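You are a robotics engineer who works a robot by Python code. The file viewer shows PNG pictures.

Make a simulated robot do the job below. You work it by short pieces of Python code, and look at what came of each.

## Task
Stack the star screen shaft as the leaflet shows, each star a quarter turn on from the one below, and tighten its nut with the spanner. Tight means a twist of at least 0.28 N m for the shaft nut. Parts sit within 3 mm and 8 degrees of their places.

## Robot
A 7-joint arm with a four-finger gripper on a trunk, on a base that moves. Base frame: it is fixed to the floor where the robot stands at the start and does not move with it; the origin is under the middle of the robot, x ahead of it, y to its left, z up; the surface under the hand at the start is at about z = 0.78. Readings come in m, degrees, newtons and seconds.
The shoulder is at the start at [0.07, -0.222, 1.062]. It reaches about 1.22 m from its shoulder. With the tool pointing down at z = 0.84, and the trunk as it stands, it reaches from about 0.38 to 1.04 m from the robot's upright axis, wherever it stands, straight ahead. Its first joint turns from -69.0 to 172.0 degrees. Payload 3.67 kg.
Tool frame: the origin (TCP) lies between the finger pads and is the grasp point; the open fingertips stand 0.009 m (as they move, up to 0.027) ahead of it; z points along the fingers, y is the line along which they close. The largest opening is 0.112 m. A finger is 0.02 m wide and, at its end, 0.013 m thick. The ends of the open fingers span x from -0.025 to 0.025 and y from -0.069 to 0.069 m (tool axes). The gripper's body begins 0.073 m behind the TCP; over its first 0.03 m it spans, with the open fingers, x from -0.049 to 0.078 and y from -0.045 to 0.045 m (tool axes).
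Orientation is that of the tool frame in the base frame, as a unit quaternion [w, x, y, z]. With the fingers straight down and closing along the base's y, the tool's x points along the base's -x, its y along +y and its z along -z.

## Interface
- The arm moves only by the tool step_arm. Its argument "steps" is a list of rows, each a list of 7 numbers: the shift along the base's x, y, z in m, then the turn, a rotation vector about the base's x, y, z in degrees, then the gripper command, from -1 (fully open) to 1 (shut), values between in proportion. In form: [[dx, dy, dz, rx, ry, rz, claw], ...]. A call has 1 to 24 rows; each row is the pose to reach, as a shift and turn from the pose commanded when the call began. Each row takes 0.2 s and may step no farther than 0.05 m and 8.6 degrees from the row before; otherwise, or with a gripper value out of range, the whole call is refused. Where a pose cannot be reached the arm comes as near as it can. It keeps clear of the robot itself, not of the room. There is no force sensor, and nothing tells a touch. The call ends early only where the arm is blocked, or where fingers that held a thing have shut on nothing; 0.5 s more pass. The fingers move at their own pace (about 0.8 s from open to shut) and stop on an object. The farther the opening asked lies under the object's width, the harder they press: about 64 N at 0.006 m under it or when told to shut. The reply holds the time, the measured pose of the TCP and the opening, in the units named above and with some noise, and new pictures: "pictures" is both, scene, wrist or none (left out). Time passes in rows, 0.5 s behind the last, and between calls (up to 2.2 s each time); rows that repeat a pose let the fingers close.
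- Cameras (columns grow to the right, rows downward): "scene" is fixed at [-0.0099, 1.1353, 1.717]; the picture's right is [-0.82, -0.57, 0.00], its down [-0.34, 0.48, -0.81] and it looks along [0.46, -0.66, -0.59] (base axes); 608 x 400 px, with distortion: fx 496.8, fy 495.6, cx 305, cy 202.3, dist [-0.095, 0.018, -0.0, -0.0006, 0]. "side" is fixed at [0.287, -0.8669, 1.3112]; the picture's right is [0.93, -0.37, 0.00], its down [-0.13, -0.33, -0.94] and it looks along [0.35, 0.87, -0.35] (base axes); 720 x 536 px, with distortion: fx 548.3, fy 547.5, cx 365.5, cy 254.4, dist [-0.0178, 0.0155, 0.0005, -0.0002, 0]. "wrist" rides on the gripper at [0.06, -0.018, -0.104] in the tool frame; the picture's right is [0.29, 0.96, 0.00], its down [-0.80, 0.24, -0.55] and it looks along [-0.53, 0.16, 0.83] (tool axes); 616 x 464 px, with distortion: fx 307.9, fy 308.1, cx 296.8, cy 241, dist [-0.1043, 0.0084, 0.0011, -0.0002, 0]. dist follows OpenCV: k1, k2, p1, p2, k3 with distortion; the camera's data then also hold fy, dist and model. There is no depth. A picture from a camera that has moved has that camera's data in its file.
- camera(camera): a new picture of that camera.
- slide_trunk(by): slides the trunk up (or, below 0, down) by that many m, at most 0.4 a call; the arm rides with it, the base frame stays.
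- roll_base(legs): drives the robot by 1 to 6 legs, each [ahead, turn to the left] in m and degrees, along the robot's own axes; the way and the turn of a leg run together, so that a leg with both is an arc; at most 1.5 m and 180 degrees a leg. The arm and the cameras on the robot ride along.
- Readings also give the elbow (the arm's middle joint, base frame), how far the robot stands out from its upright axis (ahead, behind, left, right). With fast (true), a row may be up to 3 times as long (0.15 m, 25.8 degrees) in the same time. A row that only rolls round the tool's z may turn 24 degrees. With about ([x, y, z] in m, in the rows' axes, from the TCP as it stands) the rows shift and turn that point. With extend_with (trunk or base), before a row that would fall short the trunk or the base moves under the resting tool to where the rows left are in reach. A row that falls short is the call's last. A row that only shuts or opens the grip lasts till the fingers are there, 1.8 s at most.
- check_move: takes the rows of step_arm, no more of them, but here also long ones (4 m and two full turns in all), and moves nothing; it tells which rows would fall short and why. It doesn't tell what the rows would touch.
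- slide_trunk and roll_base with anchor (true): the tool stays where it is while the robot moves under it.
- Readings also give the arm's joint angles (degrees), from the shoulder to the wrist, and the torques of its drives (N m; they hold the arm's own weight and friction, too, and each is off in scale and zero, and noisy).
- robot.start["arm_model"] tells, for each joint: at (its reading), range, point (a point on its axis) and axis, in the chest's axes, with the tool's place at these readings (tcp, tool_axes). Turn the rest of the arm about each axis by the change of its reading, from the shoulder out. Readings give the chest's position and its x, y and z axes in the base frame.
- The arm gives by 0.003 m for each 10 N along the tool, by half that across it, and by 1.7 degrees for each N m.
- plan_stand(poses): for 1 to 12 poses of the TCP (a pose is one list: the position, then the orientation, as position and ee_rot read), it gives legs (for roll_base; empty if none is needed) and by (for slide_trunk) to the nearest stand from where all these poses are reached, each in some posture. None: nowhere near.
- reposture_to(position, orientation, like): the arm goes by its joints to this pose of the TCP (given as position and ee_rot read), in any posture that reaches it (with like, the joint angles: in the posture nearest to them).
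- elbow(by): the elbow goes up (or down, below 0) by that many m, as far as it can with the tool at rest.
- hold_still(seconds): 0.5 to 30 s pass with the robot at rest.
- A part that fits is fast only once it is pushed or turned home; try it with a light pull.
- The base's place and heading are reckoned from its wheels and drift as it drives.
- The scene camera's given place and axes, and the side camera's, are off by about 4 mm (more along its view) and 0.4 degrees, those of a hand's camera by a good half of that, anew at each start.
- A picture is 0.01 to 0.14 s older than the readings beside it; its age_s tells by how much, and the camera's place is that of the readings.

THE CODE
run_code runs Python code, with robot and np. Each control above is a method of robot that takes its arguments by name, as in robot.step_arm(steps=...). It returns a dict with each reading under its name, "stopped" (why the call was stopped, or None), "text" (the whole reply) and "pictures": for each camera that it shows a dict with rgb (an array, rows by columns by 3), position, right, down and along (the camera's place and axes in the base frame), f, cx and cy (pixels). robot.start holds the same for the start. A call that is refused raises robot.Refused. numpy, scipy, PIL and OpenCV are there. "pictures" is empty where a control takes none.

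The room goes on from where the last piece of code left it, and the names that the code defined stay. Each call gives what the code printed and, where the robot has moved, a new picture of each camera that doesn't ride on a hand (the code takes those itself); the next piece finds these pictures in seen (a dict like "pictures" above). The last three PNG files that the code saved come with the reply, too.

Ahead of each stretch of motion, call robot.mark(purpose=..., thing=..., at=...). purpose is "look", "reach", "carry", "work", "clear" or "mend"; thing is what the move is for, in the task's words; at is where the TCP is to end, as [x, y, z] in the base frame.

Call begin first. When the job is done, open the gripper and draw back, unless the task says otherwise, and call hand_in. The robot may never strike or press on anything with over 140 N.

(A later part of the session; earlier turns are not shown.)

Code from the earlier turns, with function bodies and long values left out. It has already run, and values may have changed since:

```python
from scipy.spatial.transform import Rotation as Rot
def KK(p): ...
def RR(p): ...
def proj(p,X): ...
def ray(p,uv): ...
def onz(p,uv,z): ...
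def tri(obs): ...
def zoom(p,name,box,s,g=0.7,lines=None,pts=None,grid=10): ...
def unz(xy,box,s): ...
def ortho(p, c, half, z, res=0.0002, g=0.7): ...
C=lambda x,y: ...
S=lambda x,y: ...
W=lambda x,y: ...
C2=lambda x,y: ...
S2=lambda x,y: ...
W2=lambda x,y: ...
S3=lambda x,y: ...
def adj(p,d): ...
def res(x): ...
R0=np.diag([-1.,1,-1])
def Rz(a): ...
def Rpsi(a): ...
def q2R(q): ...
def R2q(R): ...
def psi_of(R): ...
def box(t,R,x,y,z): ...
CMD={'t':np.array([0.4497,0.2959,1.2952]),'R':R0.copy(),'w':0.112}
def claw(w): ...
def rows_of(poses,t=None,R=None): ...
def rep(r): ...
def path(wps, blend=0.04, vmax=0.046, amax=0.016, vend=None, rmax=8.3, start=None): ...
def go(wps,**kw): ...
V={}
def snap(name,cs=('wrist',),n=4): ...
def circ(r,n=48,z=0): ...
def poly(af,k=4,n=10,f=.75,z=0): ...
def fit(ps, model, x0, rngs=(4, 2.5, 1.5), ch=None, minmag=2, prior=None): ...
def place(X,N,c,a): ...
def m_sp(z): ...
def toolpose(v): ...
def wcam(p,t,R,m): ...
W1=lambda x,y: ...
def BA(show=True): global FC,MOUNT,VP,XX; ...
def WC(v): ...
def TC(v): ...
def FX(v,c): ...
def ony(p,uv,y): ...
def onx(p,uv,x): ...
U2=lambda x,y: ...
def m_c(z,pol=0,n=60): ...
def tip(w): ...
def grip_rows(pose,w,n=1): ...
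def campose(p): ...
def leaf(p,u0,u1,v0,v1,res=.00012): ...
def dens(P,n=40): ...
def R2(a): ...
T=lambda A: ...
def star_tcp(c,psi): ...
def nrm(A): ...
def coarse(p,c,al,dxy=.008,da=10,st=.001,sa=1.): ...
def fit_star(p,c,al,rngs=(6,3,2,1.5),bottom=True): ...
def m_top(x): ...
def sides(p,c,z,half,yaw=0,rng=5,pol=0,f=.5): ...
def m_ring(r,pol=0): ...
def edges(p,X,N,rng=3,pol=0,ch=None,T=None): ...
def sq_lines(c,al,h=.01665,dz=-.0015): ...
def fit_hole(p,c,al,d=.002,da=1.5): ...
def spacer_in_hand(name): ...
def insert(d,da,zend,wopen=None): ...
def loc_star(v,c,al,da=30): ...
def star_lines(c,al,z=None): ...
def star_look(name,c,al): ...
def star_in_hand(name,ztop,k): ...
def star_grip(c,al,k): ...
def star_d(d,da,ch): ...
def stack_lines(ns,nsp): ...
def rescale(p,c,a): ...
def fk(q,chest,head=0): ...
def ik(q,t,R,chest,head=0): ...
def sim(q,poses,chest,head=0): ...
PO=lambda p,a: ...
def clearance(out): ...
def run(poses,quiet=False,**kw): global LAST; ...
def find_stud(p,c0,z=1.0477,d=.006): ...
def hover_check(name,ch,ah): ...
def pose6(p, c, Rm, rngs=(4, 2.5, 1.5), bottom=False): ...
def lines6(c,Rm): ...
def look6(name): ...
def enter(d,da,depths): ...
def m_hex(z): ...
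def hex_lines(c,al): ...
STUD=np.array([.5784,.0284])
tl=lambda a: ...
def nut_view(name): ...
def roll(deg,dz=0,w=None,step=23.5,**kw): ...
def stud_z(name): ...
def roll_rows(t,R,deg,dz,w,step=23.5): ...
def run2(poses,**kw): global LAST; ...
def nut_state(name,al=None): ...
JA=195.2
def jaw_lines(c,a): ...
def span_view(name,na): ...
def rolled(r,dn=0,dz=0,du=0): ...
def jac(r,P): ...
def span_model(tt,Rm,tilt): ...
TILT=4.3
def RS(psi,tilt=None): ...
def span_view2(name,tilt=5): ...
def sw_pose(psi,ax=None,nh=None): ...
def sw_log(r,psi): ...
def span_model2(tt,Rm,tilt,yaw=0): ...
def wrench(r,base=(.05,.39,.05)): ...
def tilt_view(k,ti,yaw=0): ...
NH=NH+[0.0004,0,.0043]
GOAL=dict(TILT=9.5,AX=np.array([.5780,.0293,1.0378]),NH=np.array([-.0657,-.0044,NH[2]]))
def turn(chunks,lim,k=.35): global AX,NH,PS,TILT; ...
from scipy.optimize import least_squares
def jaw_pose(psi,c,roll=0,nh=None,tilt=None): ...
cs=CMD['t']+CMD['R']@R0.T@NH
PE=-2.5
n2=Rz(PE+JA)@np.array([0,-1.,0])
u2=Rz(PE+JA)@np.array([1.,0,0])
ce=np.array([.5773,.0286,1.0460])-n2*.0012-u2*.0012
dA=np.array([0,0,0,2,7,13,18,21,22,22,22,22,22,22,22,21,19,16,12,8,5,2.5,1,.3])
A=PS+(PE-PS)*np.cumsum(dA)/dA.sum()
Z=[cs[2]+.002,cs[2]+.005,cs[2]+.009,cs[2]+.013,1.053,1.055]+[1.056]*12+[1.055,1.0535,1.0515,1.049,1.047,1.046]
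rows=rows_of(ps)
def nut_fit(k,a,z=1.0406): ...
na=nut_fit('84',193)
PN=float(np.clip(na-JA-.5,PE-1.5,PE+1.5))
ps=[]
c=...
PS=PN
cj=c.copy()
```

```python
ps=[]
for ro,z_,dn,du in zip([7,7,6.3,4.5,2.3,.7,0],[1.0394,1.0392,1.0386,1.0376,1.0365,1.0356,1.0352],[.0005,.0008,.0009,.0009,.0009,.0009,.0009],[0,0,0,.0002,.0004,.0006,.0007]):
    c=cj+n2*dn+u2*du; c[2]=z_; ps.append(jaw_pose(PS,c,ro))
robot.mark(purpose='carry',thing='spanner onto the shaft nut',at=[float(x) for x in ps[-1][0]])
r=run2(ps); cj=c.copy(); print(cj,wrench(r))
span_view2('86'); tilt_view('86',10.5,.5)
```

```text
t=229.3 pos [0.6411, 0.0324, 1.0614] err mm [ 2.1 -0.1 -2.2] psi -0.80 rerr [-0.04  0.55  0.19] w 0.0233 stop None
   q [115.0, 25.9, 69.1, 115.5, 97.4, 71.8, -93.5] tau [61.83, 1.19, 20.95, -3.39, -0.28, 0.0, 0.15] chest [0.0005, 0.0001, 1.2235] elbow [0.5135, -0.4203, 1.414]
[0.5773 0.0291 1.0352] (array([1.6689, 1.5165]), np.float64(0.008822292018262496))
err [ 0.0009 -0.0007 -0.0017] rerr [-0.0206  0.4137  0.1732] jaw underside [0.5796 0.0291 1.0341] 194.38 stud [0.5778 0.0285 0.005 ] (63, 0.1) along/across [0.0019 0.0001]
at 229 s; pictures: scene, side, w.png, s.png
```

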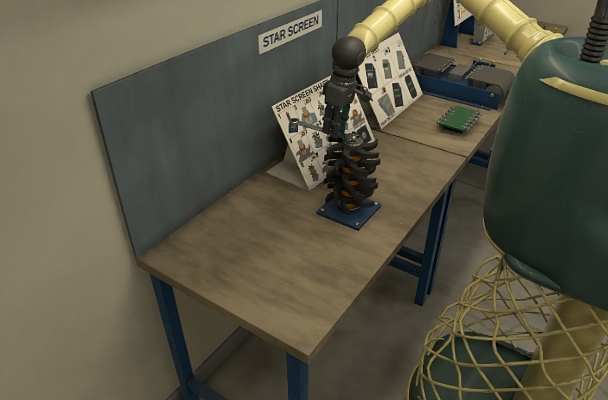

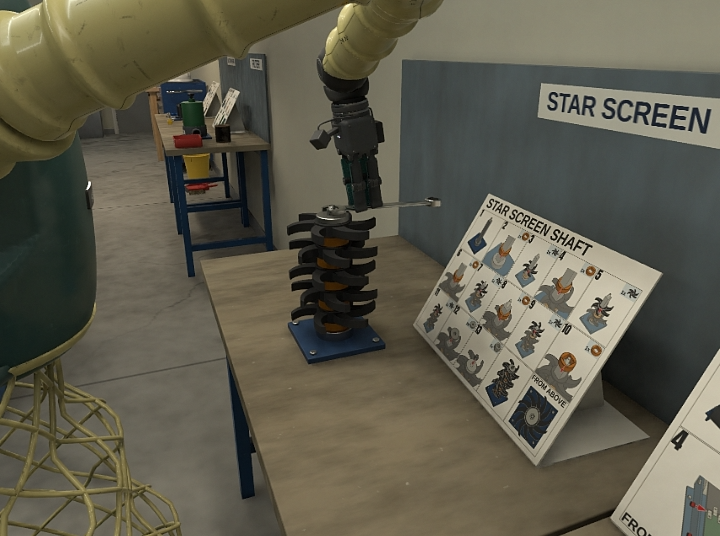

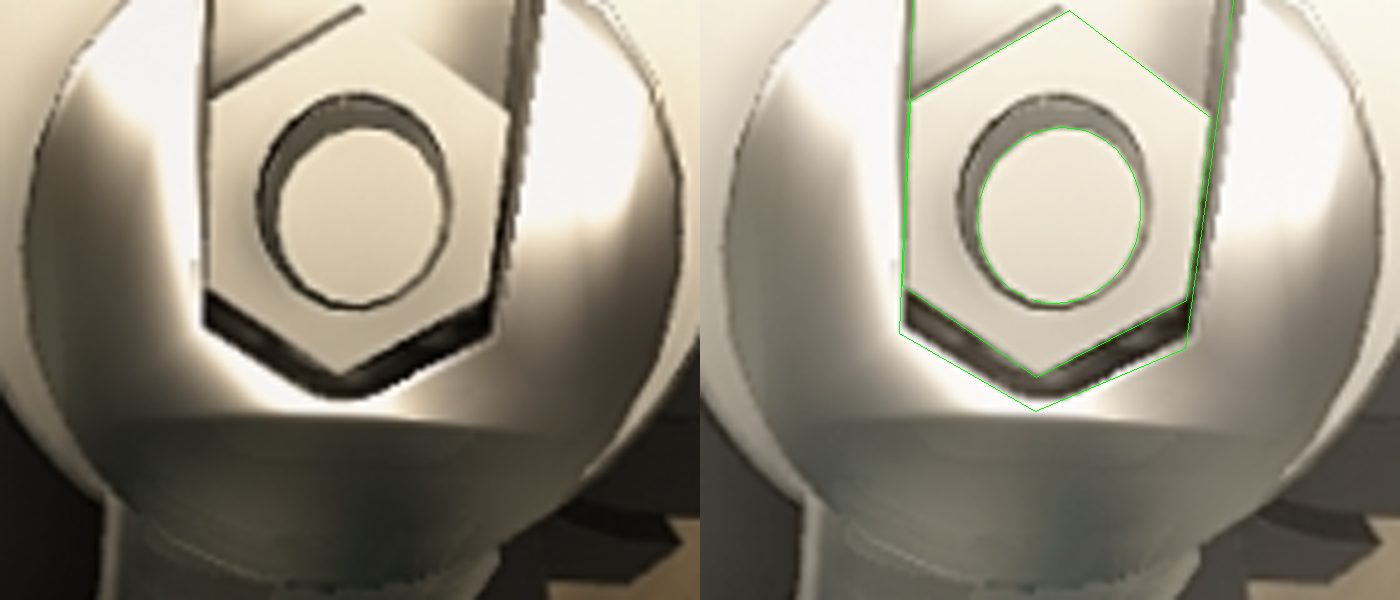

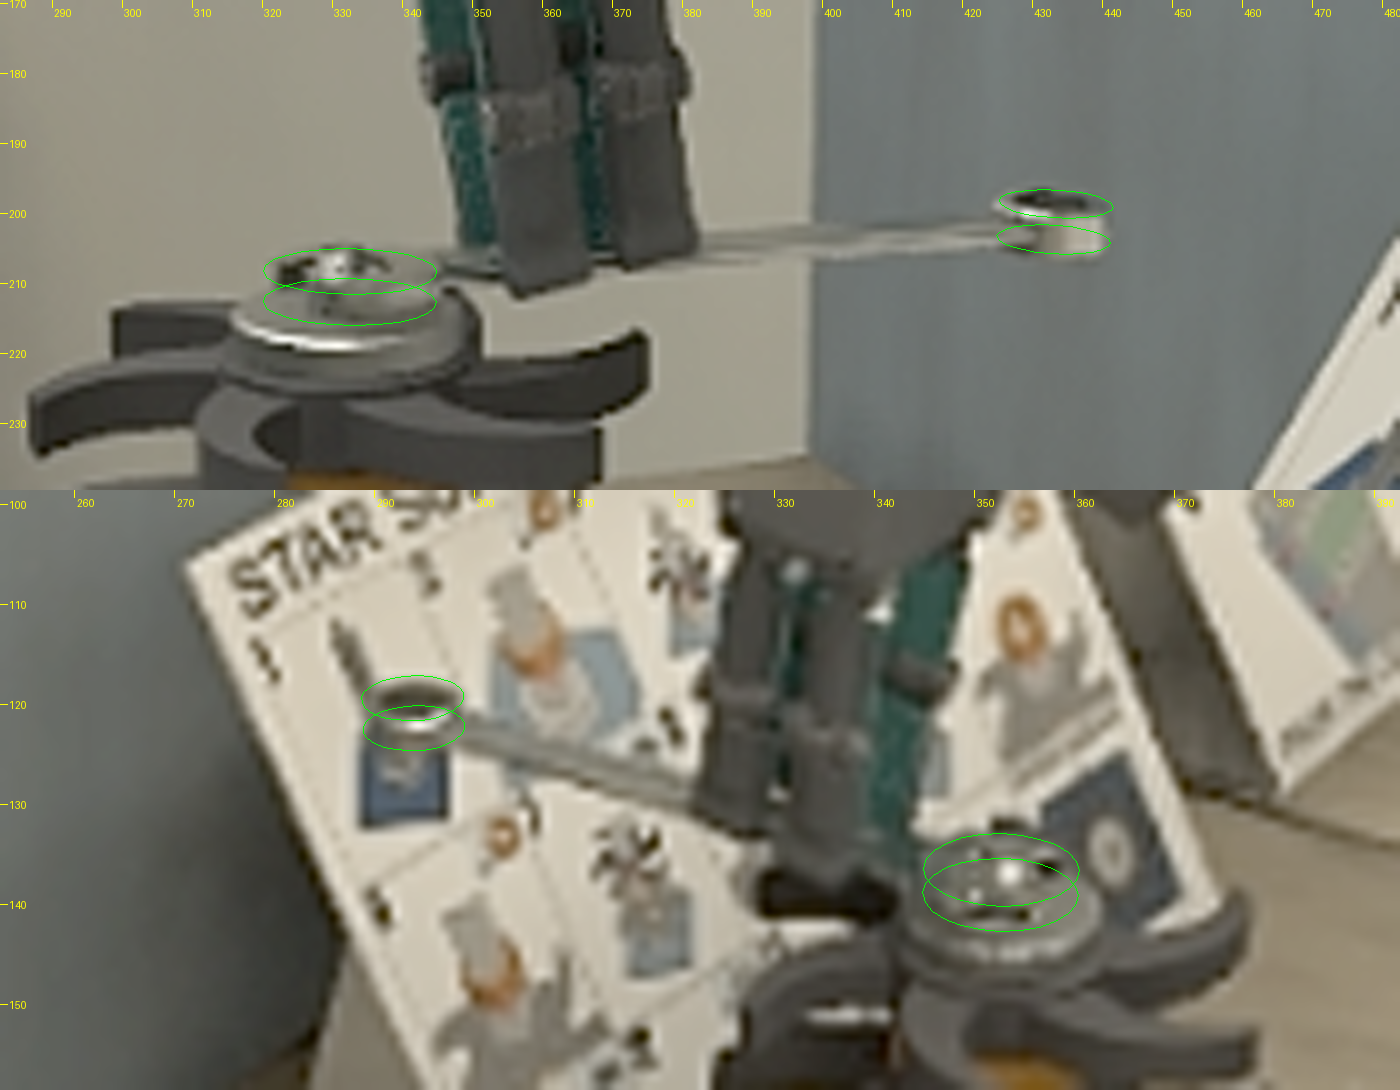

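```python
PS0=PS; AX=cj.copy(); print(np.abs(sw_pose(PS)[0]-CMD['t']).max())
GOAL.update(AX=np.array([.5777,.0289,1.0358]),NH=np.array([-.0660,-.0046,NH[2]]))
robot.mark(purpose='work',thing='shaft nut, turned with the spanner',at=[float(x) for x in sw_pose(PS-66)[0]])
turn([(5.5,5.5)]*6,.4)
span_view2('87'); tilt_view('87',10.5,.5); nut_fit('87',PS+JA+2); print(PS+JA)
```

```text
0.0
t=230.2 pos [0.64, 0.0205, 1.0619] err mm [ 0.9 -0.  -2.1] psi -12.10 rerr [-0.03  0.04 -0.1 ] w 0.0233 stop None
   q [116.2, 26.1, 67.8, 116.0, 97.6, 72.6, -82.6] tau [60.79, 2.94, 20.54, -4.72, -0.28, 0.42, 0.07] chest [0.0004, 0.0005, 1.2235] elbow [0.5081, -0.4216, 1.4246]
   psi -12.0  err hand mm [ 0.9  0.2 -2.1] yaw lag -0.10 j7 0.07
   F hand [1.4393 0.0769] twist 0.02
t=231.1 pos [0.6379, 0.0093, 1.0635] err mm [ 1.4  0.4 -0.6] psi -22.46 rerr [-0.23 -0.05  0.52] w 0.0233 stop None
   q [116.7, 26.4, 67.3, 116.2, 98.3, 74.1, -72.7] tau [63.16, 2.03, 20.53, -3.79, -0.51, 0.39, 0.18] chest [0.0005, 0.0005, 1.2235] elbow [0.5044, -0.4255, 1.4265]
   psi -23.0  err hand mm [ 1.1  0.9 -0.6] yaw lag 0.52 j7 0.18
   F hand [2.3968 0.8461] twist 0.09
t=231.8 pos [0.6331, -0.0015, 1.0637] err mm [ 1.4  0.5 -0.4] psi -33.85 rerr [ 0.13 -0.02  0.16] w 0.0233 stop None
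   q [117.7, 26.8, 66.2, 116.9, 99.3, 74.5, -62.0] tau [61.24, 0.8, 19.58, -3.92, 0.26, 0.63, -0.07] chest [0.0004, 0.0003, 1.2235] elbow [0.5, -0.424, 1.436]
   psi -34.0  err hand mm [ 0.9  1.2 -0.4] yaw lag 0.16 j7 -0.07
   F hand [-0.4336 -1.4051] twist -0.03
t=232.6 pos [0.6259, -0.0102, 1.0646] err mm [1.  1.6 0.5] psi -44.59 rerr [0.14 0.51 0.39] w 0.0233 stop None
   q [118.6, 27.0, 65.2, 117.1, 101.3, 75.3, -52.3] tau [60.3, 2.2, 20.68, -5.78, -0.79, 0.19, 0.31] chest [0.0004, 0.0004, 1.2235] elbow [0.4976, -0.4314, 1.44]
   psi -45.0  err hand mm [-0.4  1.8  0.5] yaw lag 0.39 j7 0.31
   F hand [2.478  3.1169] twist 0.07
t=233.4 pos [0.6176, -0.0182, 1.0634] err mm [ 1.3  1.8 -0.7] psi -56.11 rerr [ 0.47  0.16 -0.1 ] w 0.0233 stop None
   q [119.6, 27.3, 64.1, 117.9, 102.7, 75.5, -41.1] tau [58.81, -0.06, 18.14, -4.58, -0.25, 0.36, 0.06] chest [0.0003, 0.0003, 1.2235] elbow [0.4918, -0.4311, 1.447]
   psi -56.0  err hand mm [-0.8  2.1 -0.7] yaw lag -0.10 j7 0.06
   F hand [0.7426 1.0291] twist -0.05
t=234.2 pos [0.607, -0.0261, 1.0633] err mm [ 0.8  0.4 -0.7] psi -66.84 rerr [0.26 0.26 0.15] w 0.0233 stop None
   q [120.2, 27.4, 63.5, 118.6, 104.3, 76.3, -30.5] tau [60.38, 0.78, 19.14, -5.06, -0.05, 0.17, 0.19] chest [0.0004, 0.0004, 1.2232] elbow [0.489, -0.4327, 1.4466]
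   psi -67.0  err hand mm [-0.1  0.9 -0.7] yaw lag 0.15 j7 0.19
   F hand [-0.4903  1.0156] twist 0.07
err [ 0.0004 -0.0002 -0.0009] rerr [0.195  0.2004 0.0569] jaw underside [0.5797 0.0273 1.0351] 128.27 stud [0.5782 0.0294 0.005 ] (63, 0.1) along/across [ 0.0026 -0.0001]
87 nut vertex 131.2 AF 19.14 n 46 z by parallax 1.0401
128.2
at 234 s; pictures: scene, side, w.png, s.png
```

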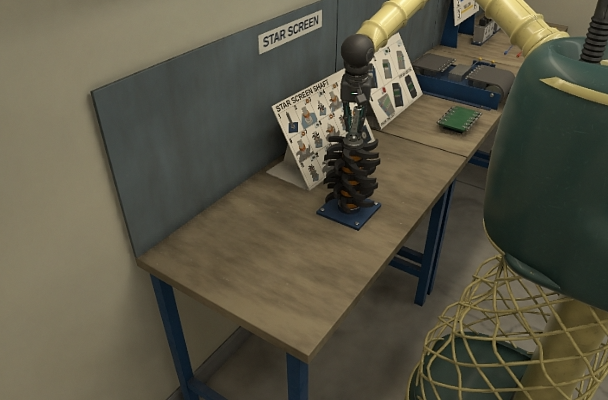

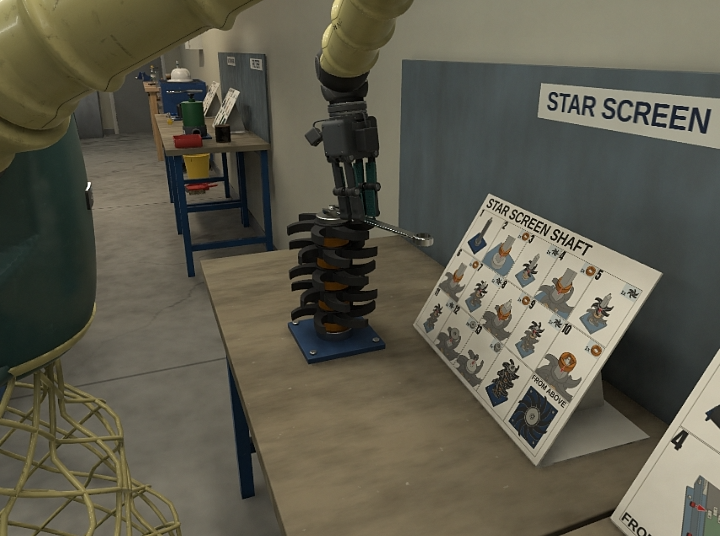

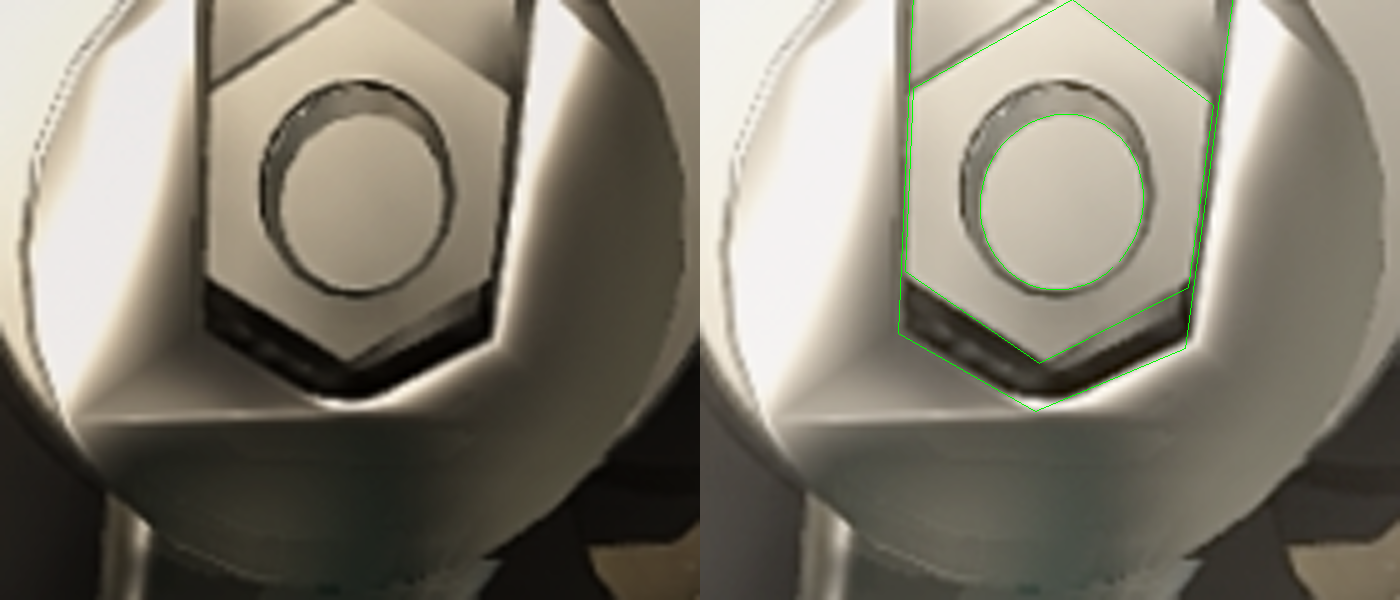

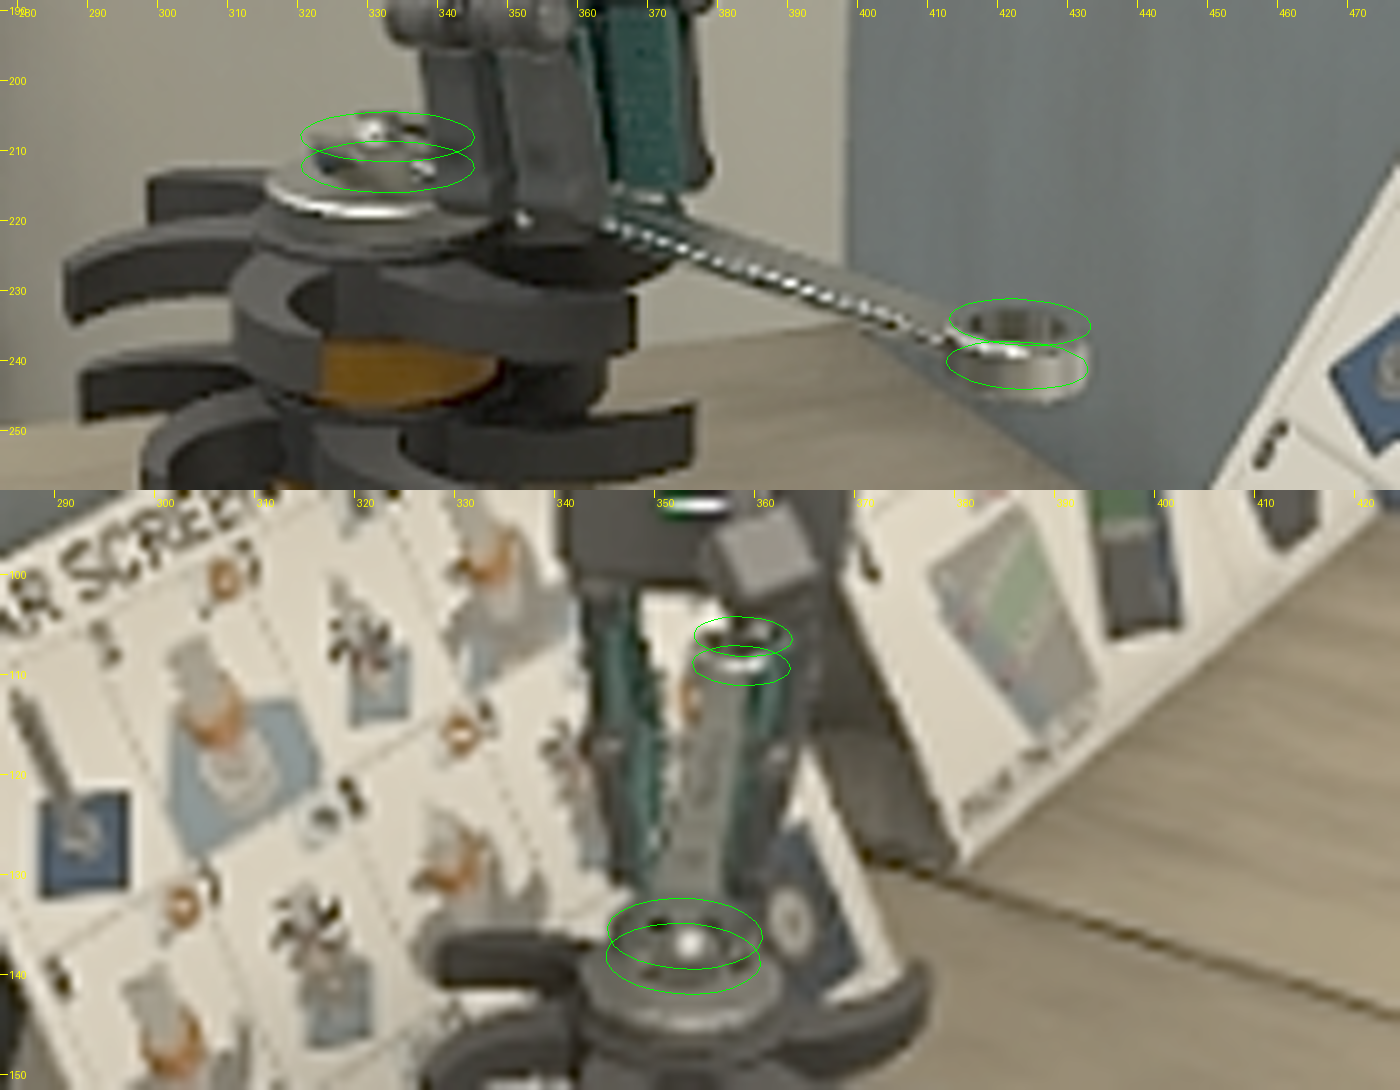

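```python
GOAL.update(AX=np.array([.5778,.0290,1.0354]),NH=np.array([-.0656,-.0045,NH[2]]),TILT=10.3)
robot.mark(purpose='work',thing='shaft nut, turned with the spanner',at=[float(x) for x in sw_pose(PS-77)[0]])
turn([(5.5,5.5)]*7,.4)
span_view2('88'); tilt_view('88',11.5,.5); nut_fit('88',PS+JA+2,1.040); print(PS+JA)
```

```text
t=234.9 pos [0.5953, -0.0308, 1.0638] err mm [ 0.3 -0.4 -0.4] psi -78.11 rerr [ 0.51 -0.05 -0.1 ] w 0.0233 stop None
   q [121.3, 27.2, 62.5, 119.4, 106.2, 76.1, -19.4] tau [58.08, 0.38, 18.2, -5.53, -0.2, 0.57, 0.12] chest [0.0004, 0.0001, 1.2232] elbow [0.4873, -0.4345, 1.4576]
   psi -78.0  err hand mm [ 0.4  0.2 -0.4] yaw lag -0.10 j7 0.12
   F hand [1.0648 0.8462] twist 0.02
t=235.7 pos [0.5858, -0.0323, 1.0624] err mm [ 2.4  0.1 -1.8] psi -88.62 rerr [0.58 0.13 0.37] w 0.0233 stop None
   q [122.1, 27.0, 61.7, 119.9, 108.6, 75.8, -9.4] tau [58.37, 0.8, 17.79, -4.05, 0.35, 0.91, -0.03] chest [0.0005, 0.0002, 1.2232] elbow [0.482, -0.43, 1.4657]
   psi -89.0  err hand mm [-0.1  2.4 -1.8] yaw lag 0.37 j7 -0.03
   F hand [ 1.8829 -1.6949] twist 0.04
t=236.6 pos [0.5722, -0.0312, 1.0633] err mm [ 0.6  1.1 -0.9] psi -99.86 rerr [0.06 0.01 0.14] w 0.0233 stop None
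   q [123.2, 26.4, 60.8, 120.4, 111.2, 75.5, 1.4] tau [60.33, 1.5, 19.12, -4.73, 0.14, 0.67, 0.24] chest [0.0008, 0.0006, 1.2231] elbow [0.4798, -0.4279, 1.4707]
   psi -100.0  err hand mm [-1.2  0.4 -0.9] yaw lag 0.14 j7 0.24
   F hand [ 1.1452 -0.0101] twist 0.20
t=237.4 pos [0.5604, -0.029, 1.0624] err mm [ 0.4  0.9 -1.8] psi -110.77 rerr [ 0.42 -0.23  0.24] w 0.0233 stop None
   q [123.5, 26.5, 60.6, 121.1, 113.0, 74.6, 12.0] tau [56.31, 1.71, 16.52, -4.54, 0.33, 0.8, -0.01] chest [0.0006, 0.0004, 1.2235] elbow [0.479, -0.4252, 1.4735]
   psi -111.0  err hand mm [-1.   0.  -1.8] yaw lag 0.24 j7 -0.01
   F hand [ 1.8995 -0.8947] twist 0.01
t=238.2 pos [0.5496, -0.0256, 1.0624] err mm [ 0.5 -0.2 -1.7] psi -121.98 rerr [ 0.43  0.05 -0.  ] w 0.0233 stop None
   q [124.4, 25.9, 59.8, 121.5, 115.8, 73.1, 22.6] tau [56.48, 1.85, 16.65, -5.17, 0.46, 0.38, -0.12] chest [0.0007, 0.0005, 1.2234] elbow [0.4803, -0.4192, 1.4804]
   psi -122.0  err hand mm [-0.1  0.5 -1.7] yaw lag -0.00 j7 -0.12
   F hand [ 0.7141 -1.916 ] twist -0.05
t=239.0 pos [0.5404, -0.0186, 1.0634] err mm [ 1.1  0.3 -0.7] psi -132.89 rerr [0.31 0.1  0.08] w 0.0233 stop None
   q [125.3, 25.3, 59.0, 121.7, 118.5, 71.5, 32.6] tau [56.18, 1.62, 17.71, -3.43, 0.92, 0.9, 0.03] chest [0.0008, 0.0006, 1.2234] elbow [0.4738, -0.4183, 1.4886]
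   psi -133.0  err hand mm [-1.   0.6 -0.7] yaw lag 0.08 j7 0.03
   F hand [ 3.782  -2.0286] twist 0.13
t=239.8 pos [0.5312, -0.0106, 1.0635] err mm [ 0.4  0.1 -0.5] psi -143.75 rerr [0.15 0.25 0.23] w 0.0233 stop None
   q [126.2, 24.4, 58.1, 121.9, 120.9, 69.2, 42.8] tau [56.59, 2.1, 17.82, -5.4, 0.51, 0.4, -0.09] chest [0.0004, 0.0003, 1.2235] elbow [0.4744, -0.4076, 1.495]
   psi -144.0  err hand mm [-0.4  0.1 -0.5] yaw lag 0.23 j7 -0.09
   F hand [ 1.5442 -1.6808] twist -0.03
err [ 0.0002 -0.0007 -0.0004] rerr [0.1292 0.1869 0.1308] jaw underside [0.577  0.0267 1.0344] 51.37 stud [0.5786 0.0285 0.005 ] (63, 0.1) along/across [ 0.0024 -0.0001]
88 nut vertex 54.4 AF 19.17 n 48 z by parallax 1.0397
51.19999999999999
at 240 s; pictures: scene, side, w.png, s.png
```

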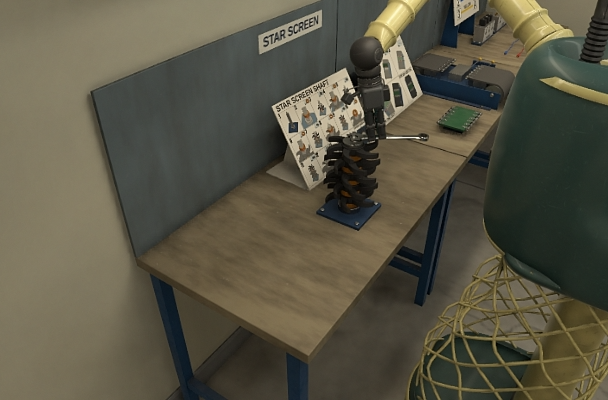

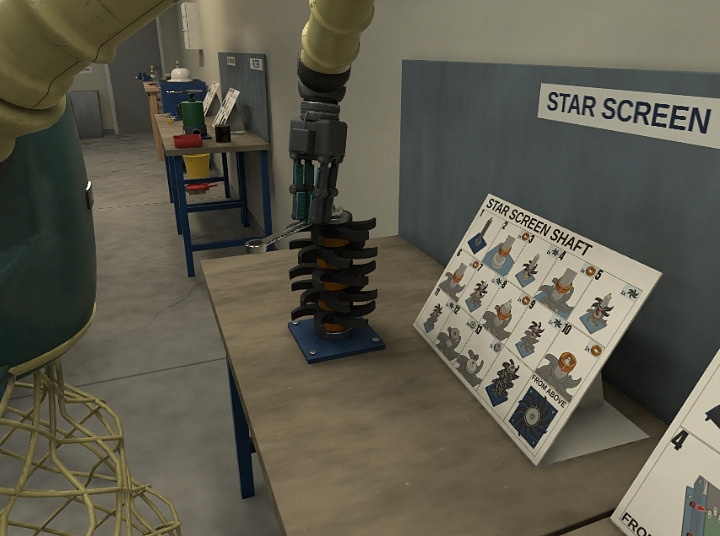

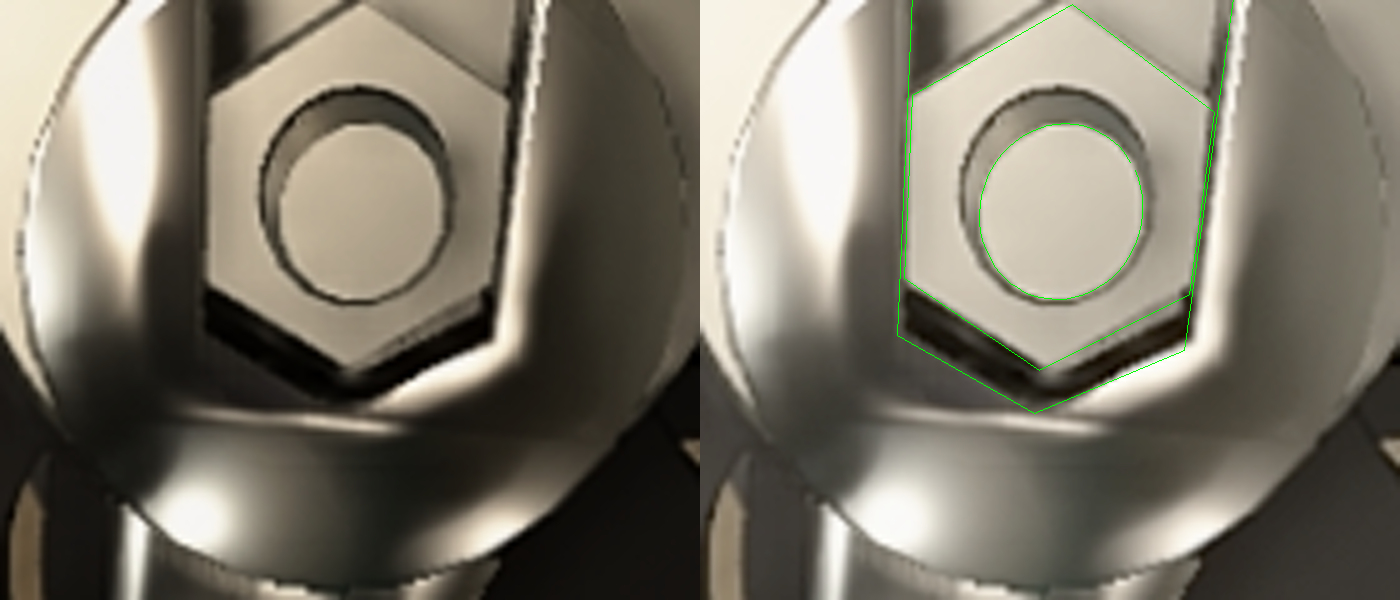

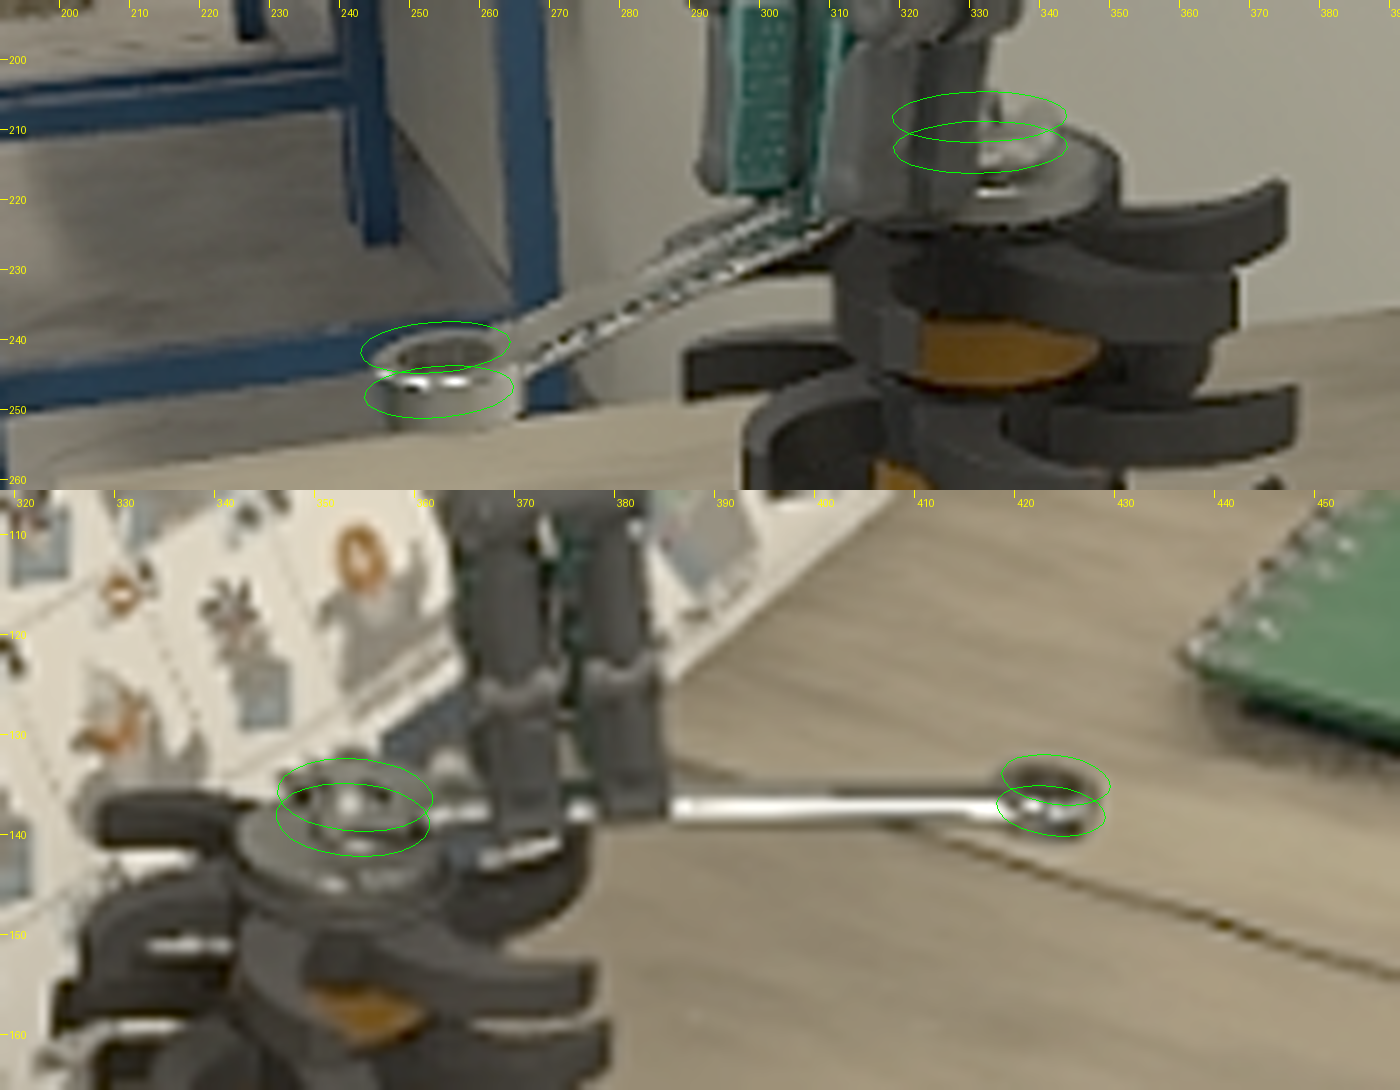

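```python
GOAL.update(AX=np.array([.5778,.0288,1.0350]),NH=np.array([-.0656,-.0046,NH[2]]),TILT=11.)
robot.mark(purpose='work',thing='shaft nut, turned with the spanner',at=[float(x) for x in sw_pose(PS-88)[0]])
turn([(5.5,5.5)]*8,.35)
span_view2('89'); tilt_view('89',12.3,.5); nut_fit('89',PS+JA+2,1.0395); print(PS+JA)
```

```text
t=240.4 pos [0.5265, -0.0014, 1.0626] err mm [ 2.2 -0.3 -1.6] psi -154.72 rerr [ 0.41 -0.03  0.25] w 0.0233 stop None
   q [127.1, 23.6, 57.3, 122.0, 123.2, 66.8, 52.6] tau [57.38, 2.03, 15.01, -5.86, 0.3, 0.51, 0.33] chest [0.0002, 0.0003, 1.2234] elbow [0.472, -0.4036, 1.5019]
   psi -155.0  err hand mm [-1.8  1.2 -1.6] yaw lag 0.25 j7 0.33
   F hand [0.7941 0.2244] twist 0.27
t=241.2 pos [0.5204, 0.0084, 1.0634] err mm [ 0.7 -1.2 -0.8] psi -165.46 rerr [ 0.14 -0.22  0.53] w 0.0233 stop None
   q [128.1, 22.6, 56.3, 121.9, 125.6, 64.1, 62.2] tau [55.8, 4.23, 14.77, -7.82, -0.67, 0.47, 0.35] chest [-0.0, 0.0004, 1.2234] elbow [0.4683, -0.394, 1.5121]
   psi -166.0  err hand mm [-0.4  1.4 -0.8] yaw lag 0.53 j7 0.35
   F hand [-3.2749  2.2562] twist 0.14
t=241.9 pos [0.5177, 0.0219, 1.0641] err mm [ 0.6  0.9 -0.1] psi -176.78 rerr [ 0.2  -0.26  0.21] w 0.0233 stop None
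   q [129.2, 21.4, 55.3, 121.9, 127.7, 61.0, 72.3] tau [55.49, 4.1, 14.85, -5.8, -0.17, 0.49, 0.4] chest [0.0003, 0.0006, 1.2234] elbow [0.4665, -0.384, 1.5201]
   psi -177.0  err hand mm [-0.6 -0.8 -0.1] yaw lag 0.21 j7 0.4
   F hand [-1.6109  1.1872] twist 0.27
t=242.7 pos [0.5179, 0.0333, 1.0644] err mm [1.1 0.6 0.3] psi 171.94 rerr [ 0.01 -0.28 -0.07] w 0.0233 stop None
   q [130.6, 20.0, 54.0, 121.8, 129.6, 57.4, 82.3] tau [55.62, 3.47, 17.02, -6.83, 0.67, 0.12, -0.15] chest [0.0005, 0.0003, 1.2234] elbow [0.4617, -0.3728, 1.531]
   psi -188.0  err hand mm [-1.1 -0.7  0.3] yaw lag -0.07 j7 -0.15
   F hand [ 3.3396 -1.6893] twist -0.08
t=243.4 pos [0.5193, 0.0449, 1.0628] err mm [ 0.7  0.6 -1.3] psi 161.38 rerr [ 0.14 -0.19  0.36] w 0.0233 stop None
   q [131.8, 18.7, 52.7, 121.5, 131.6, 54.1, 91.3] tau [55.18, 4.31, 15.54, -6.21, 0.47, 0.09, 0.04] chest [0.0003, 0.0006, 1.2234] elbow [0.4591, -0.3608, 1.5397]
   psi -199.0  err hand mm [-0.4 -0.8 -1.3] yaw lag 0.36 j7 0.04
   F hand [ 2.179  -1.1491] twist 0.07
t=244.3 pos [0.5236, 0.0558, 1.064] err mm [ 0.9  0.5 -0.1] psi 150.42 rerr [ 0.12 -0.22  0.4 ] w 0.0233 stop None
   q [133.2, 17.1, 51.1, 121.1, 133.6, 50.6, 100.6] tau [55.89, 6.49, 14.95, -6.98, 0.19, 0.43, 0.36] chest [0.0005, 0.0003, 1.2234] elbow [0.4512, -0.3492, 1.5514]
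   psi -210.0  err hand mm [-0.5 -0.9 -0.1] yaw lag 0.40 j7 0.36
   F hand [-0.3255  0.342 ] twist 0.29
t=245.1 pos [0.5298, 0.0663, 1.063] err mm [ 1.  1. -1.] psi 138.98 rerr [-0.35 -0.09  0.  ] w 0.0233 stop None
   q [134.8, 15.2, 49.4, 120.5, 135.8, 47.3, 109.9] tau [57.19, 7.76, 15.6, -9.47, 0.16, -0.28, -0.11] chest [0.0005, 0.0003, 1.2233] elbow [0.4494, -0.3311, 1.5637]
   psi -221.0  err hand mm [-0.2 -1.4 -1. ] yaw lag 0.00 j7 -0.11
   F hand [ 2.0714 -2.243 ] twist -0.01
t=245.8 pos [0.5376, 0.0759, 1.0636] err mm [ 1.   1.9 -0.3] psi 128.46 rerr [-0.09 -0.    0.47] w 0.0233 stop None
   q [136.4, 13.5, 47.6, 120.2, 137.7, 43.7, 118.5] tau [56.98, 4.89, 15.23, -7.29, 1.51, -0.35, 0.47] chest [0.0008, -0.0018, 1.223] elbow [0.4388, -0.3154, 1.5765]
   psi -232.0  err hand mm [ 0.9 -1.9 -0.3] yaw lag 0.47 j7 0.47
   F hand [7.4487 0.9817] twist 0.40
err [ 0.0006  0.     -0.0006] rerr [-0.0677 -0.0191  0.3607] jaw underside [0.5767 0.0297 1.0335] 323.56 stud [0.5781 0.0283 0.0051] (51, 0.22) along/across [ 0.0019 -0.0003]
89 nut vertex -32.6 AF 19.23 n 41 z by parallax 1.0381
-36.80000000000001
at 246 s; pictures: scene, side, w.png, s.png
```

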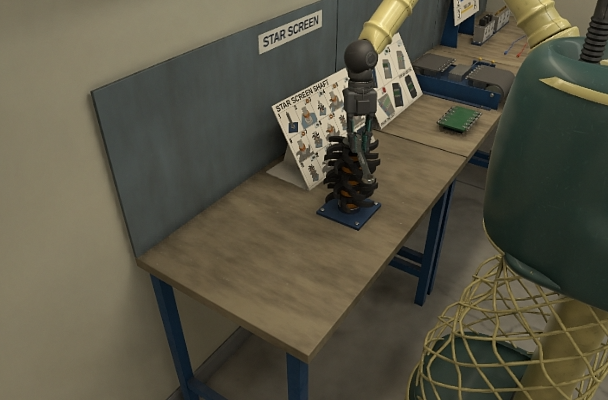

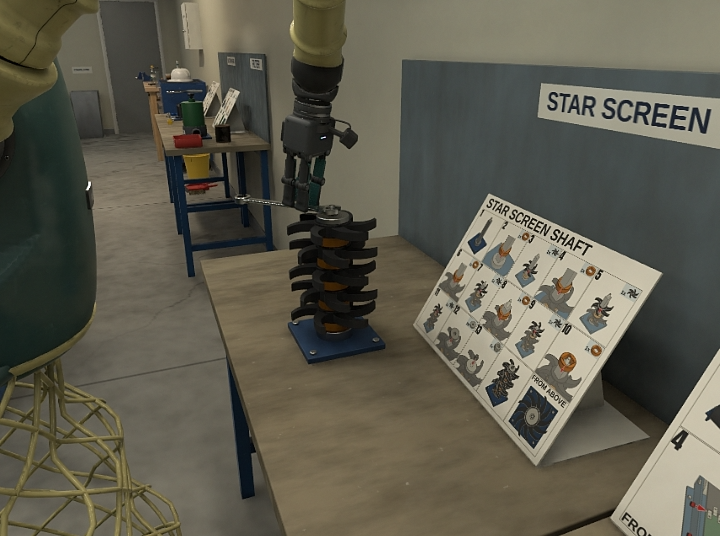

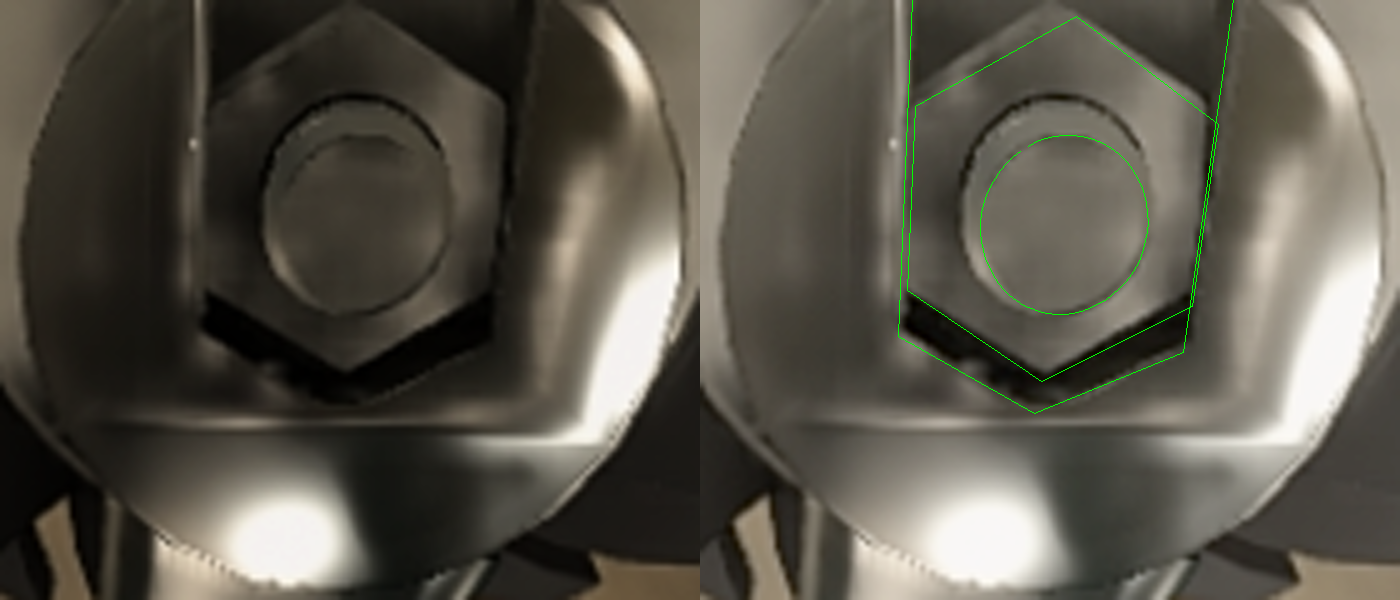

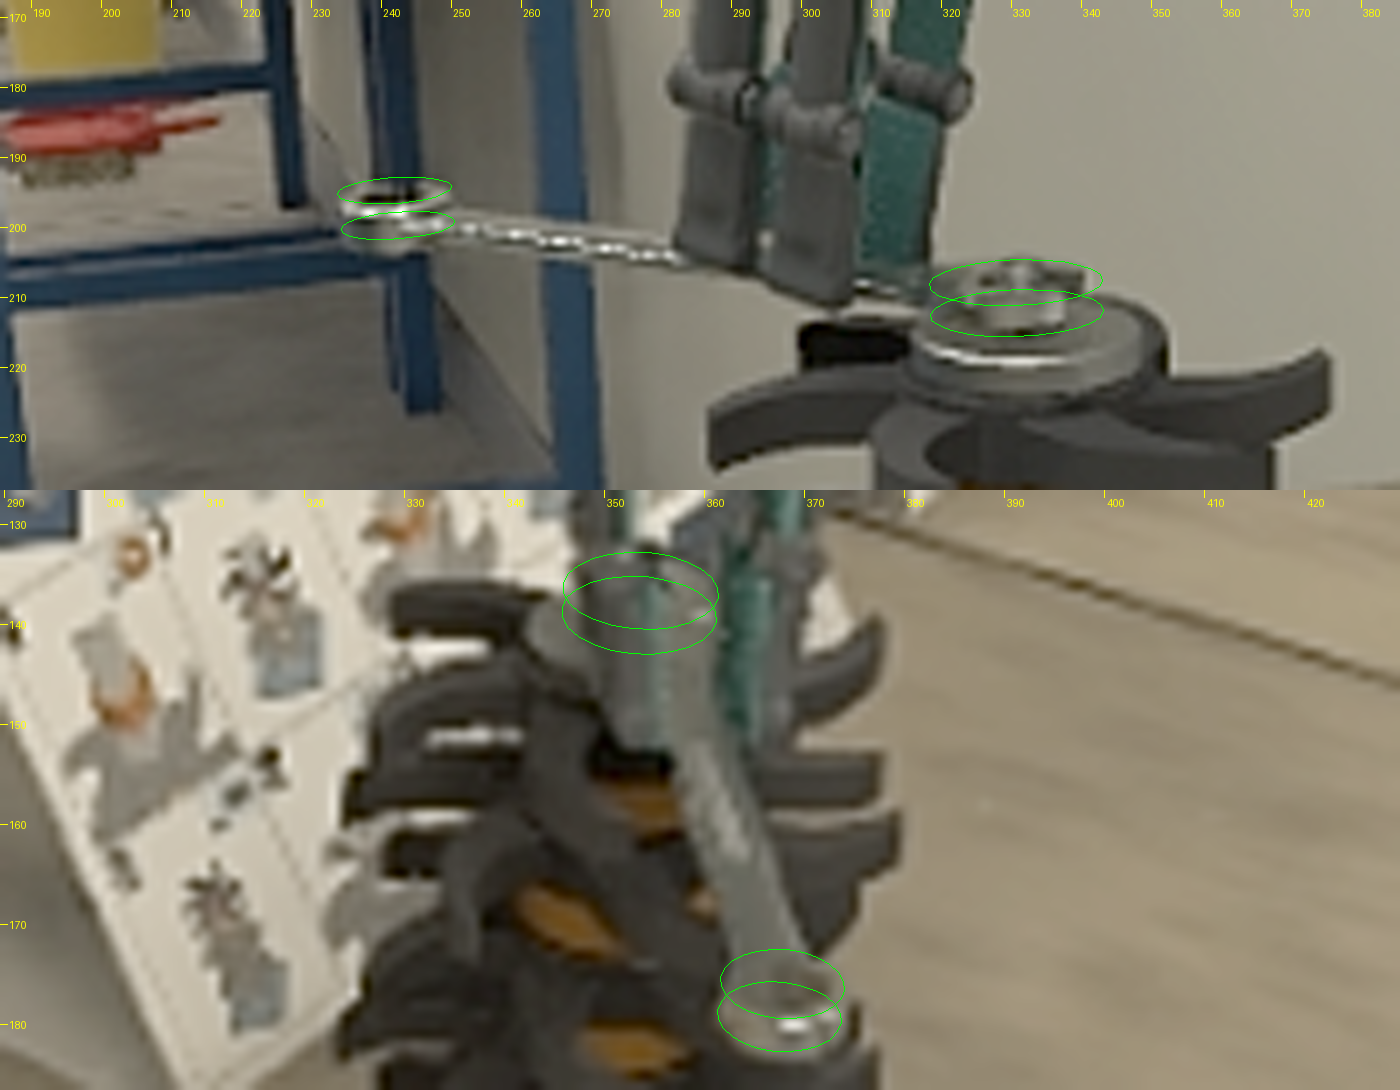

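```python
robot.mark(purpose='work',thing='shaft nut, tightened with the spanner',at=[float(x) for x in sw_pose(PS-9)[0]])
turn([(1.5,1.5)]*3,.7)
span_view2('90'); tilt_view('90',13.3,.5); nut_fit('90',PS+JA+5,1.039); print(PS+JA)
```

```text
t=246.5 pos [0.5384, 0.0755, 1.0626] err mm [-0.7 -0.6 -1.3] psi 125.64 rerr [-0.41 -0.09  0.65] w 0.0233 stop None
   q [137.0, 12.8, 47.0, 120.1, 138.1, 42.8, 120.8] tau [54.63, 5.74, 16.78, -7.0, 1.64, -0.5, 0.65] chest [-0.0004, -0.0004, 1.2231] elbow [0.4379, -0.3085, 1.5814]
   psi -235.0  err hand mm [-0.1  0.9 -1.3] yaw lag 0.65 j7 0.65
   F hand [7.7862 0.9693] twist 0.58
t=247.2 pos [0.5426, 0.0779, 1.0627] err mm [ 1.  -0.2 -1.2] psi 123.01 rerr [ 0.01 -0.04  1.  ] w 0.0233 stop None
   q [137.3, 12.5, 46.5, 120.0, 138.7, 41.9, 122.8] tau [53.71, 6.98, 12.29, -9.07, 0.93, 0.04, 0.7] chest [-0.0008, -0.0002, 1.2232] elbow [0.4351, -0.312, 1.5834]
   psi -238.0  err hand mm [-0.7 -0.8 -1.2] yaw lag 1.00 j7 0.7
   F hand [2.8031 0.6618] twist 0.63
t=247.9 pos [0.5444, 0.0798, 1.0633] err mm [ 0.2 -0.1 -0.6] psi 120.03 rerr [-0.63 -0.17  1.04] w 0.0233 stop None
   q [138.0, 11.5, 45.8, 119.8, 139.4, 41.0, 125.5] tau [53.93, 6.4, 14.04, -7.84, 0.98, -0.38, 0.75] chest [-0.0008, -0.0005, 1.2231] elbow [0.4333, -0.2945, 1.5899]
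   psi -241.0  err hand mm [-0.2 -0.1 -0.6] yaw lag 1.04 j7 0.75
   F hand [ 3.8707 -0.5158] twist 0.77
err [ 0.0001 -0.0006 -0.0002] rerr [-0.4383 -0.1673  0.7048] jaw underside [0.5768 0.0293 1.0343] 314.89 stud [0.5785 0.028  0.0051] (54, 0.12) along/across [0.0022 0.0003]
90 nut vertex -41.5 AF 19.47 n 45 z by parallax 1.0397
-45.80000000000001
at 248 s; pictures: scene, side, w.png, s.png
```

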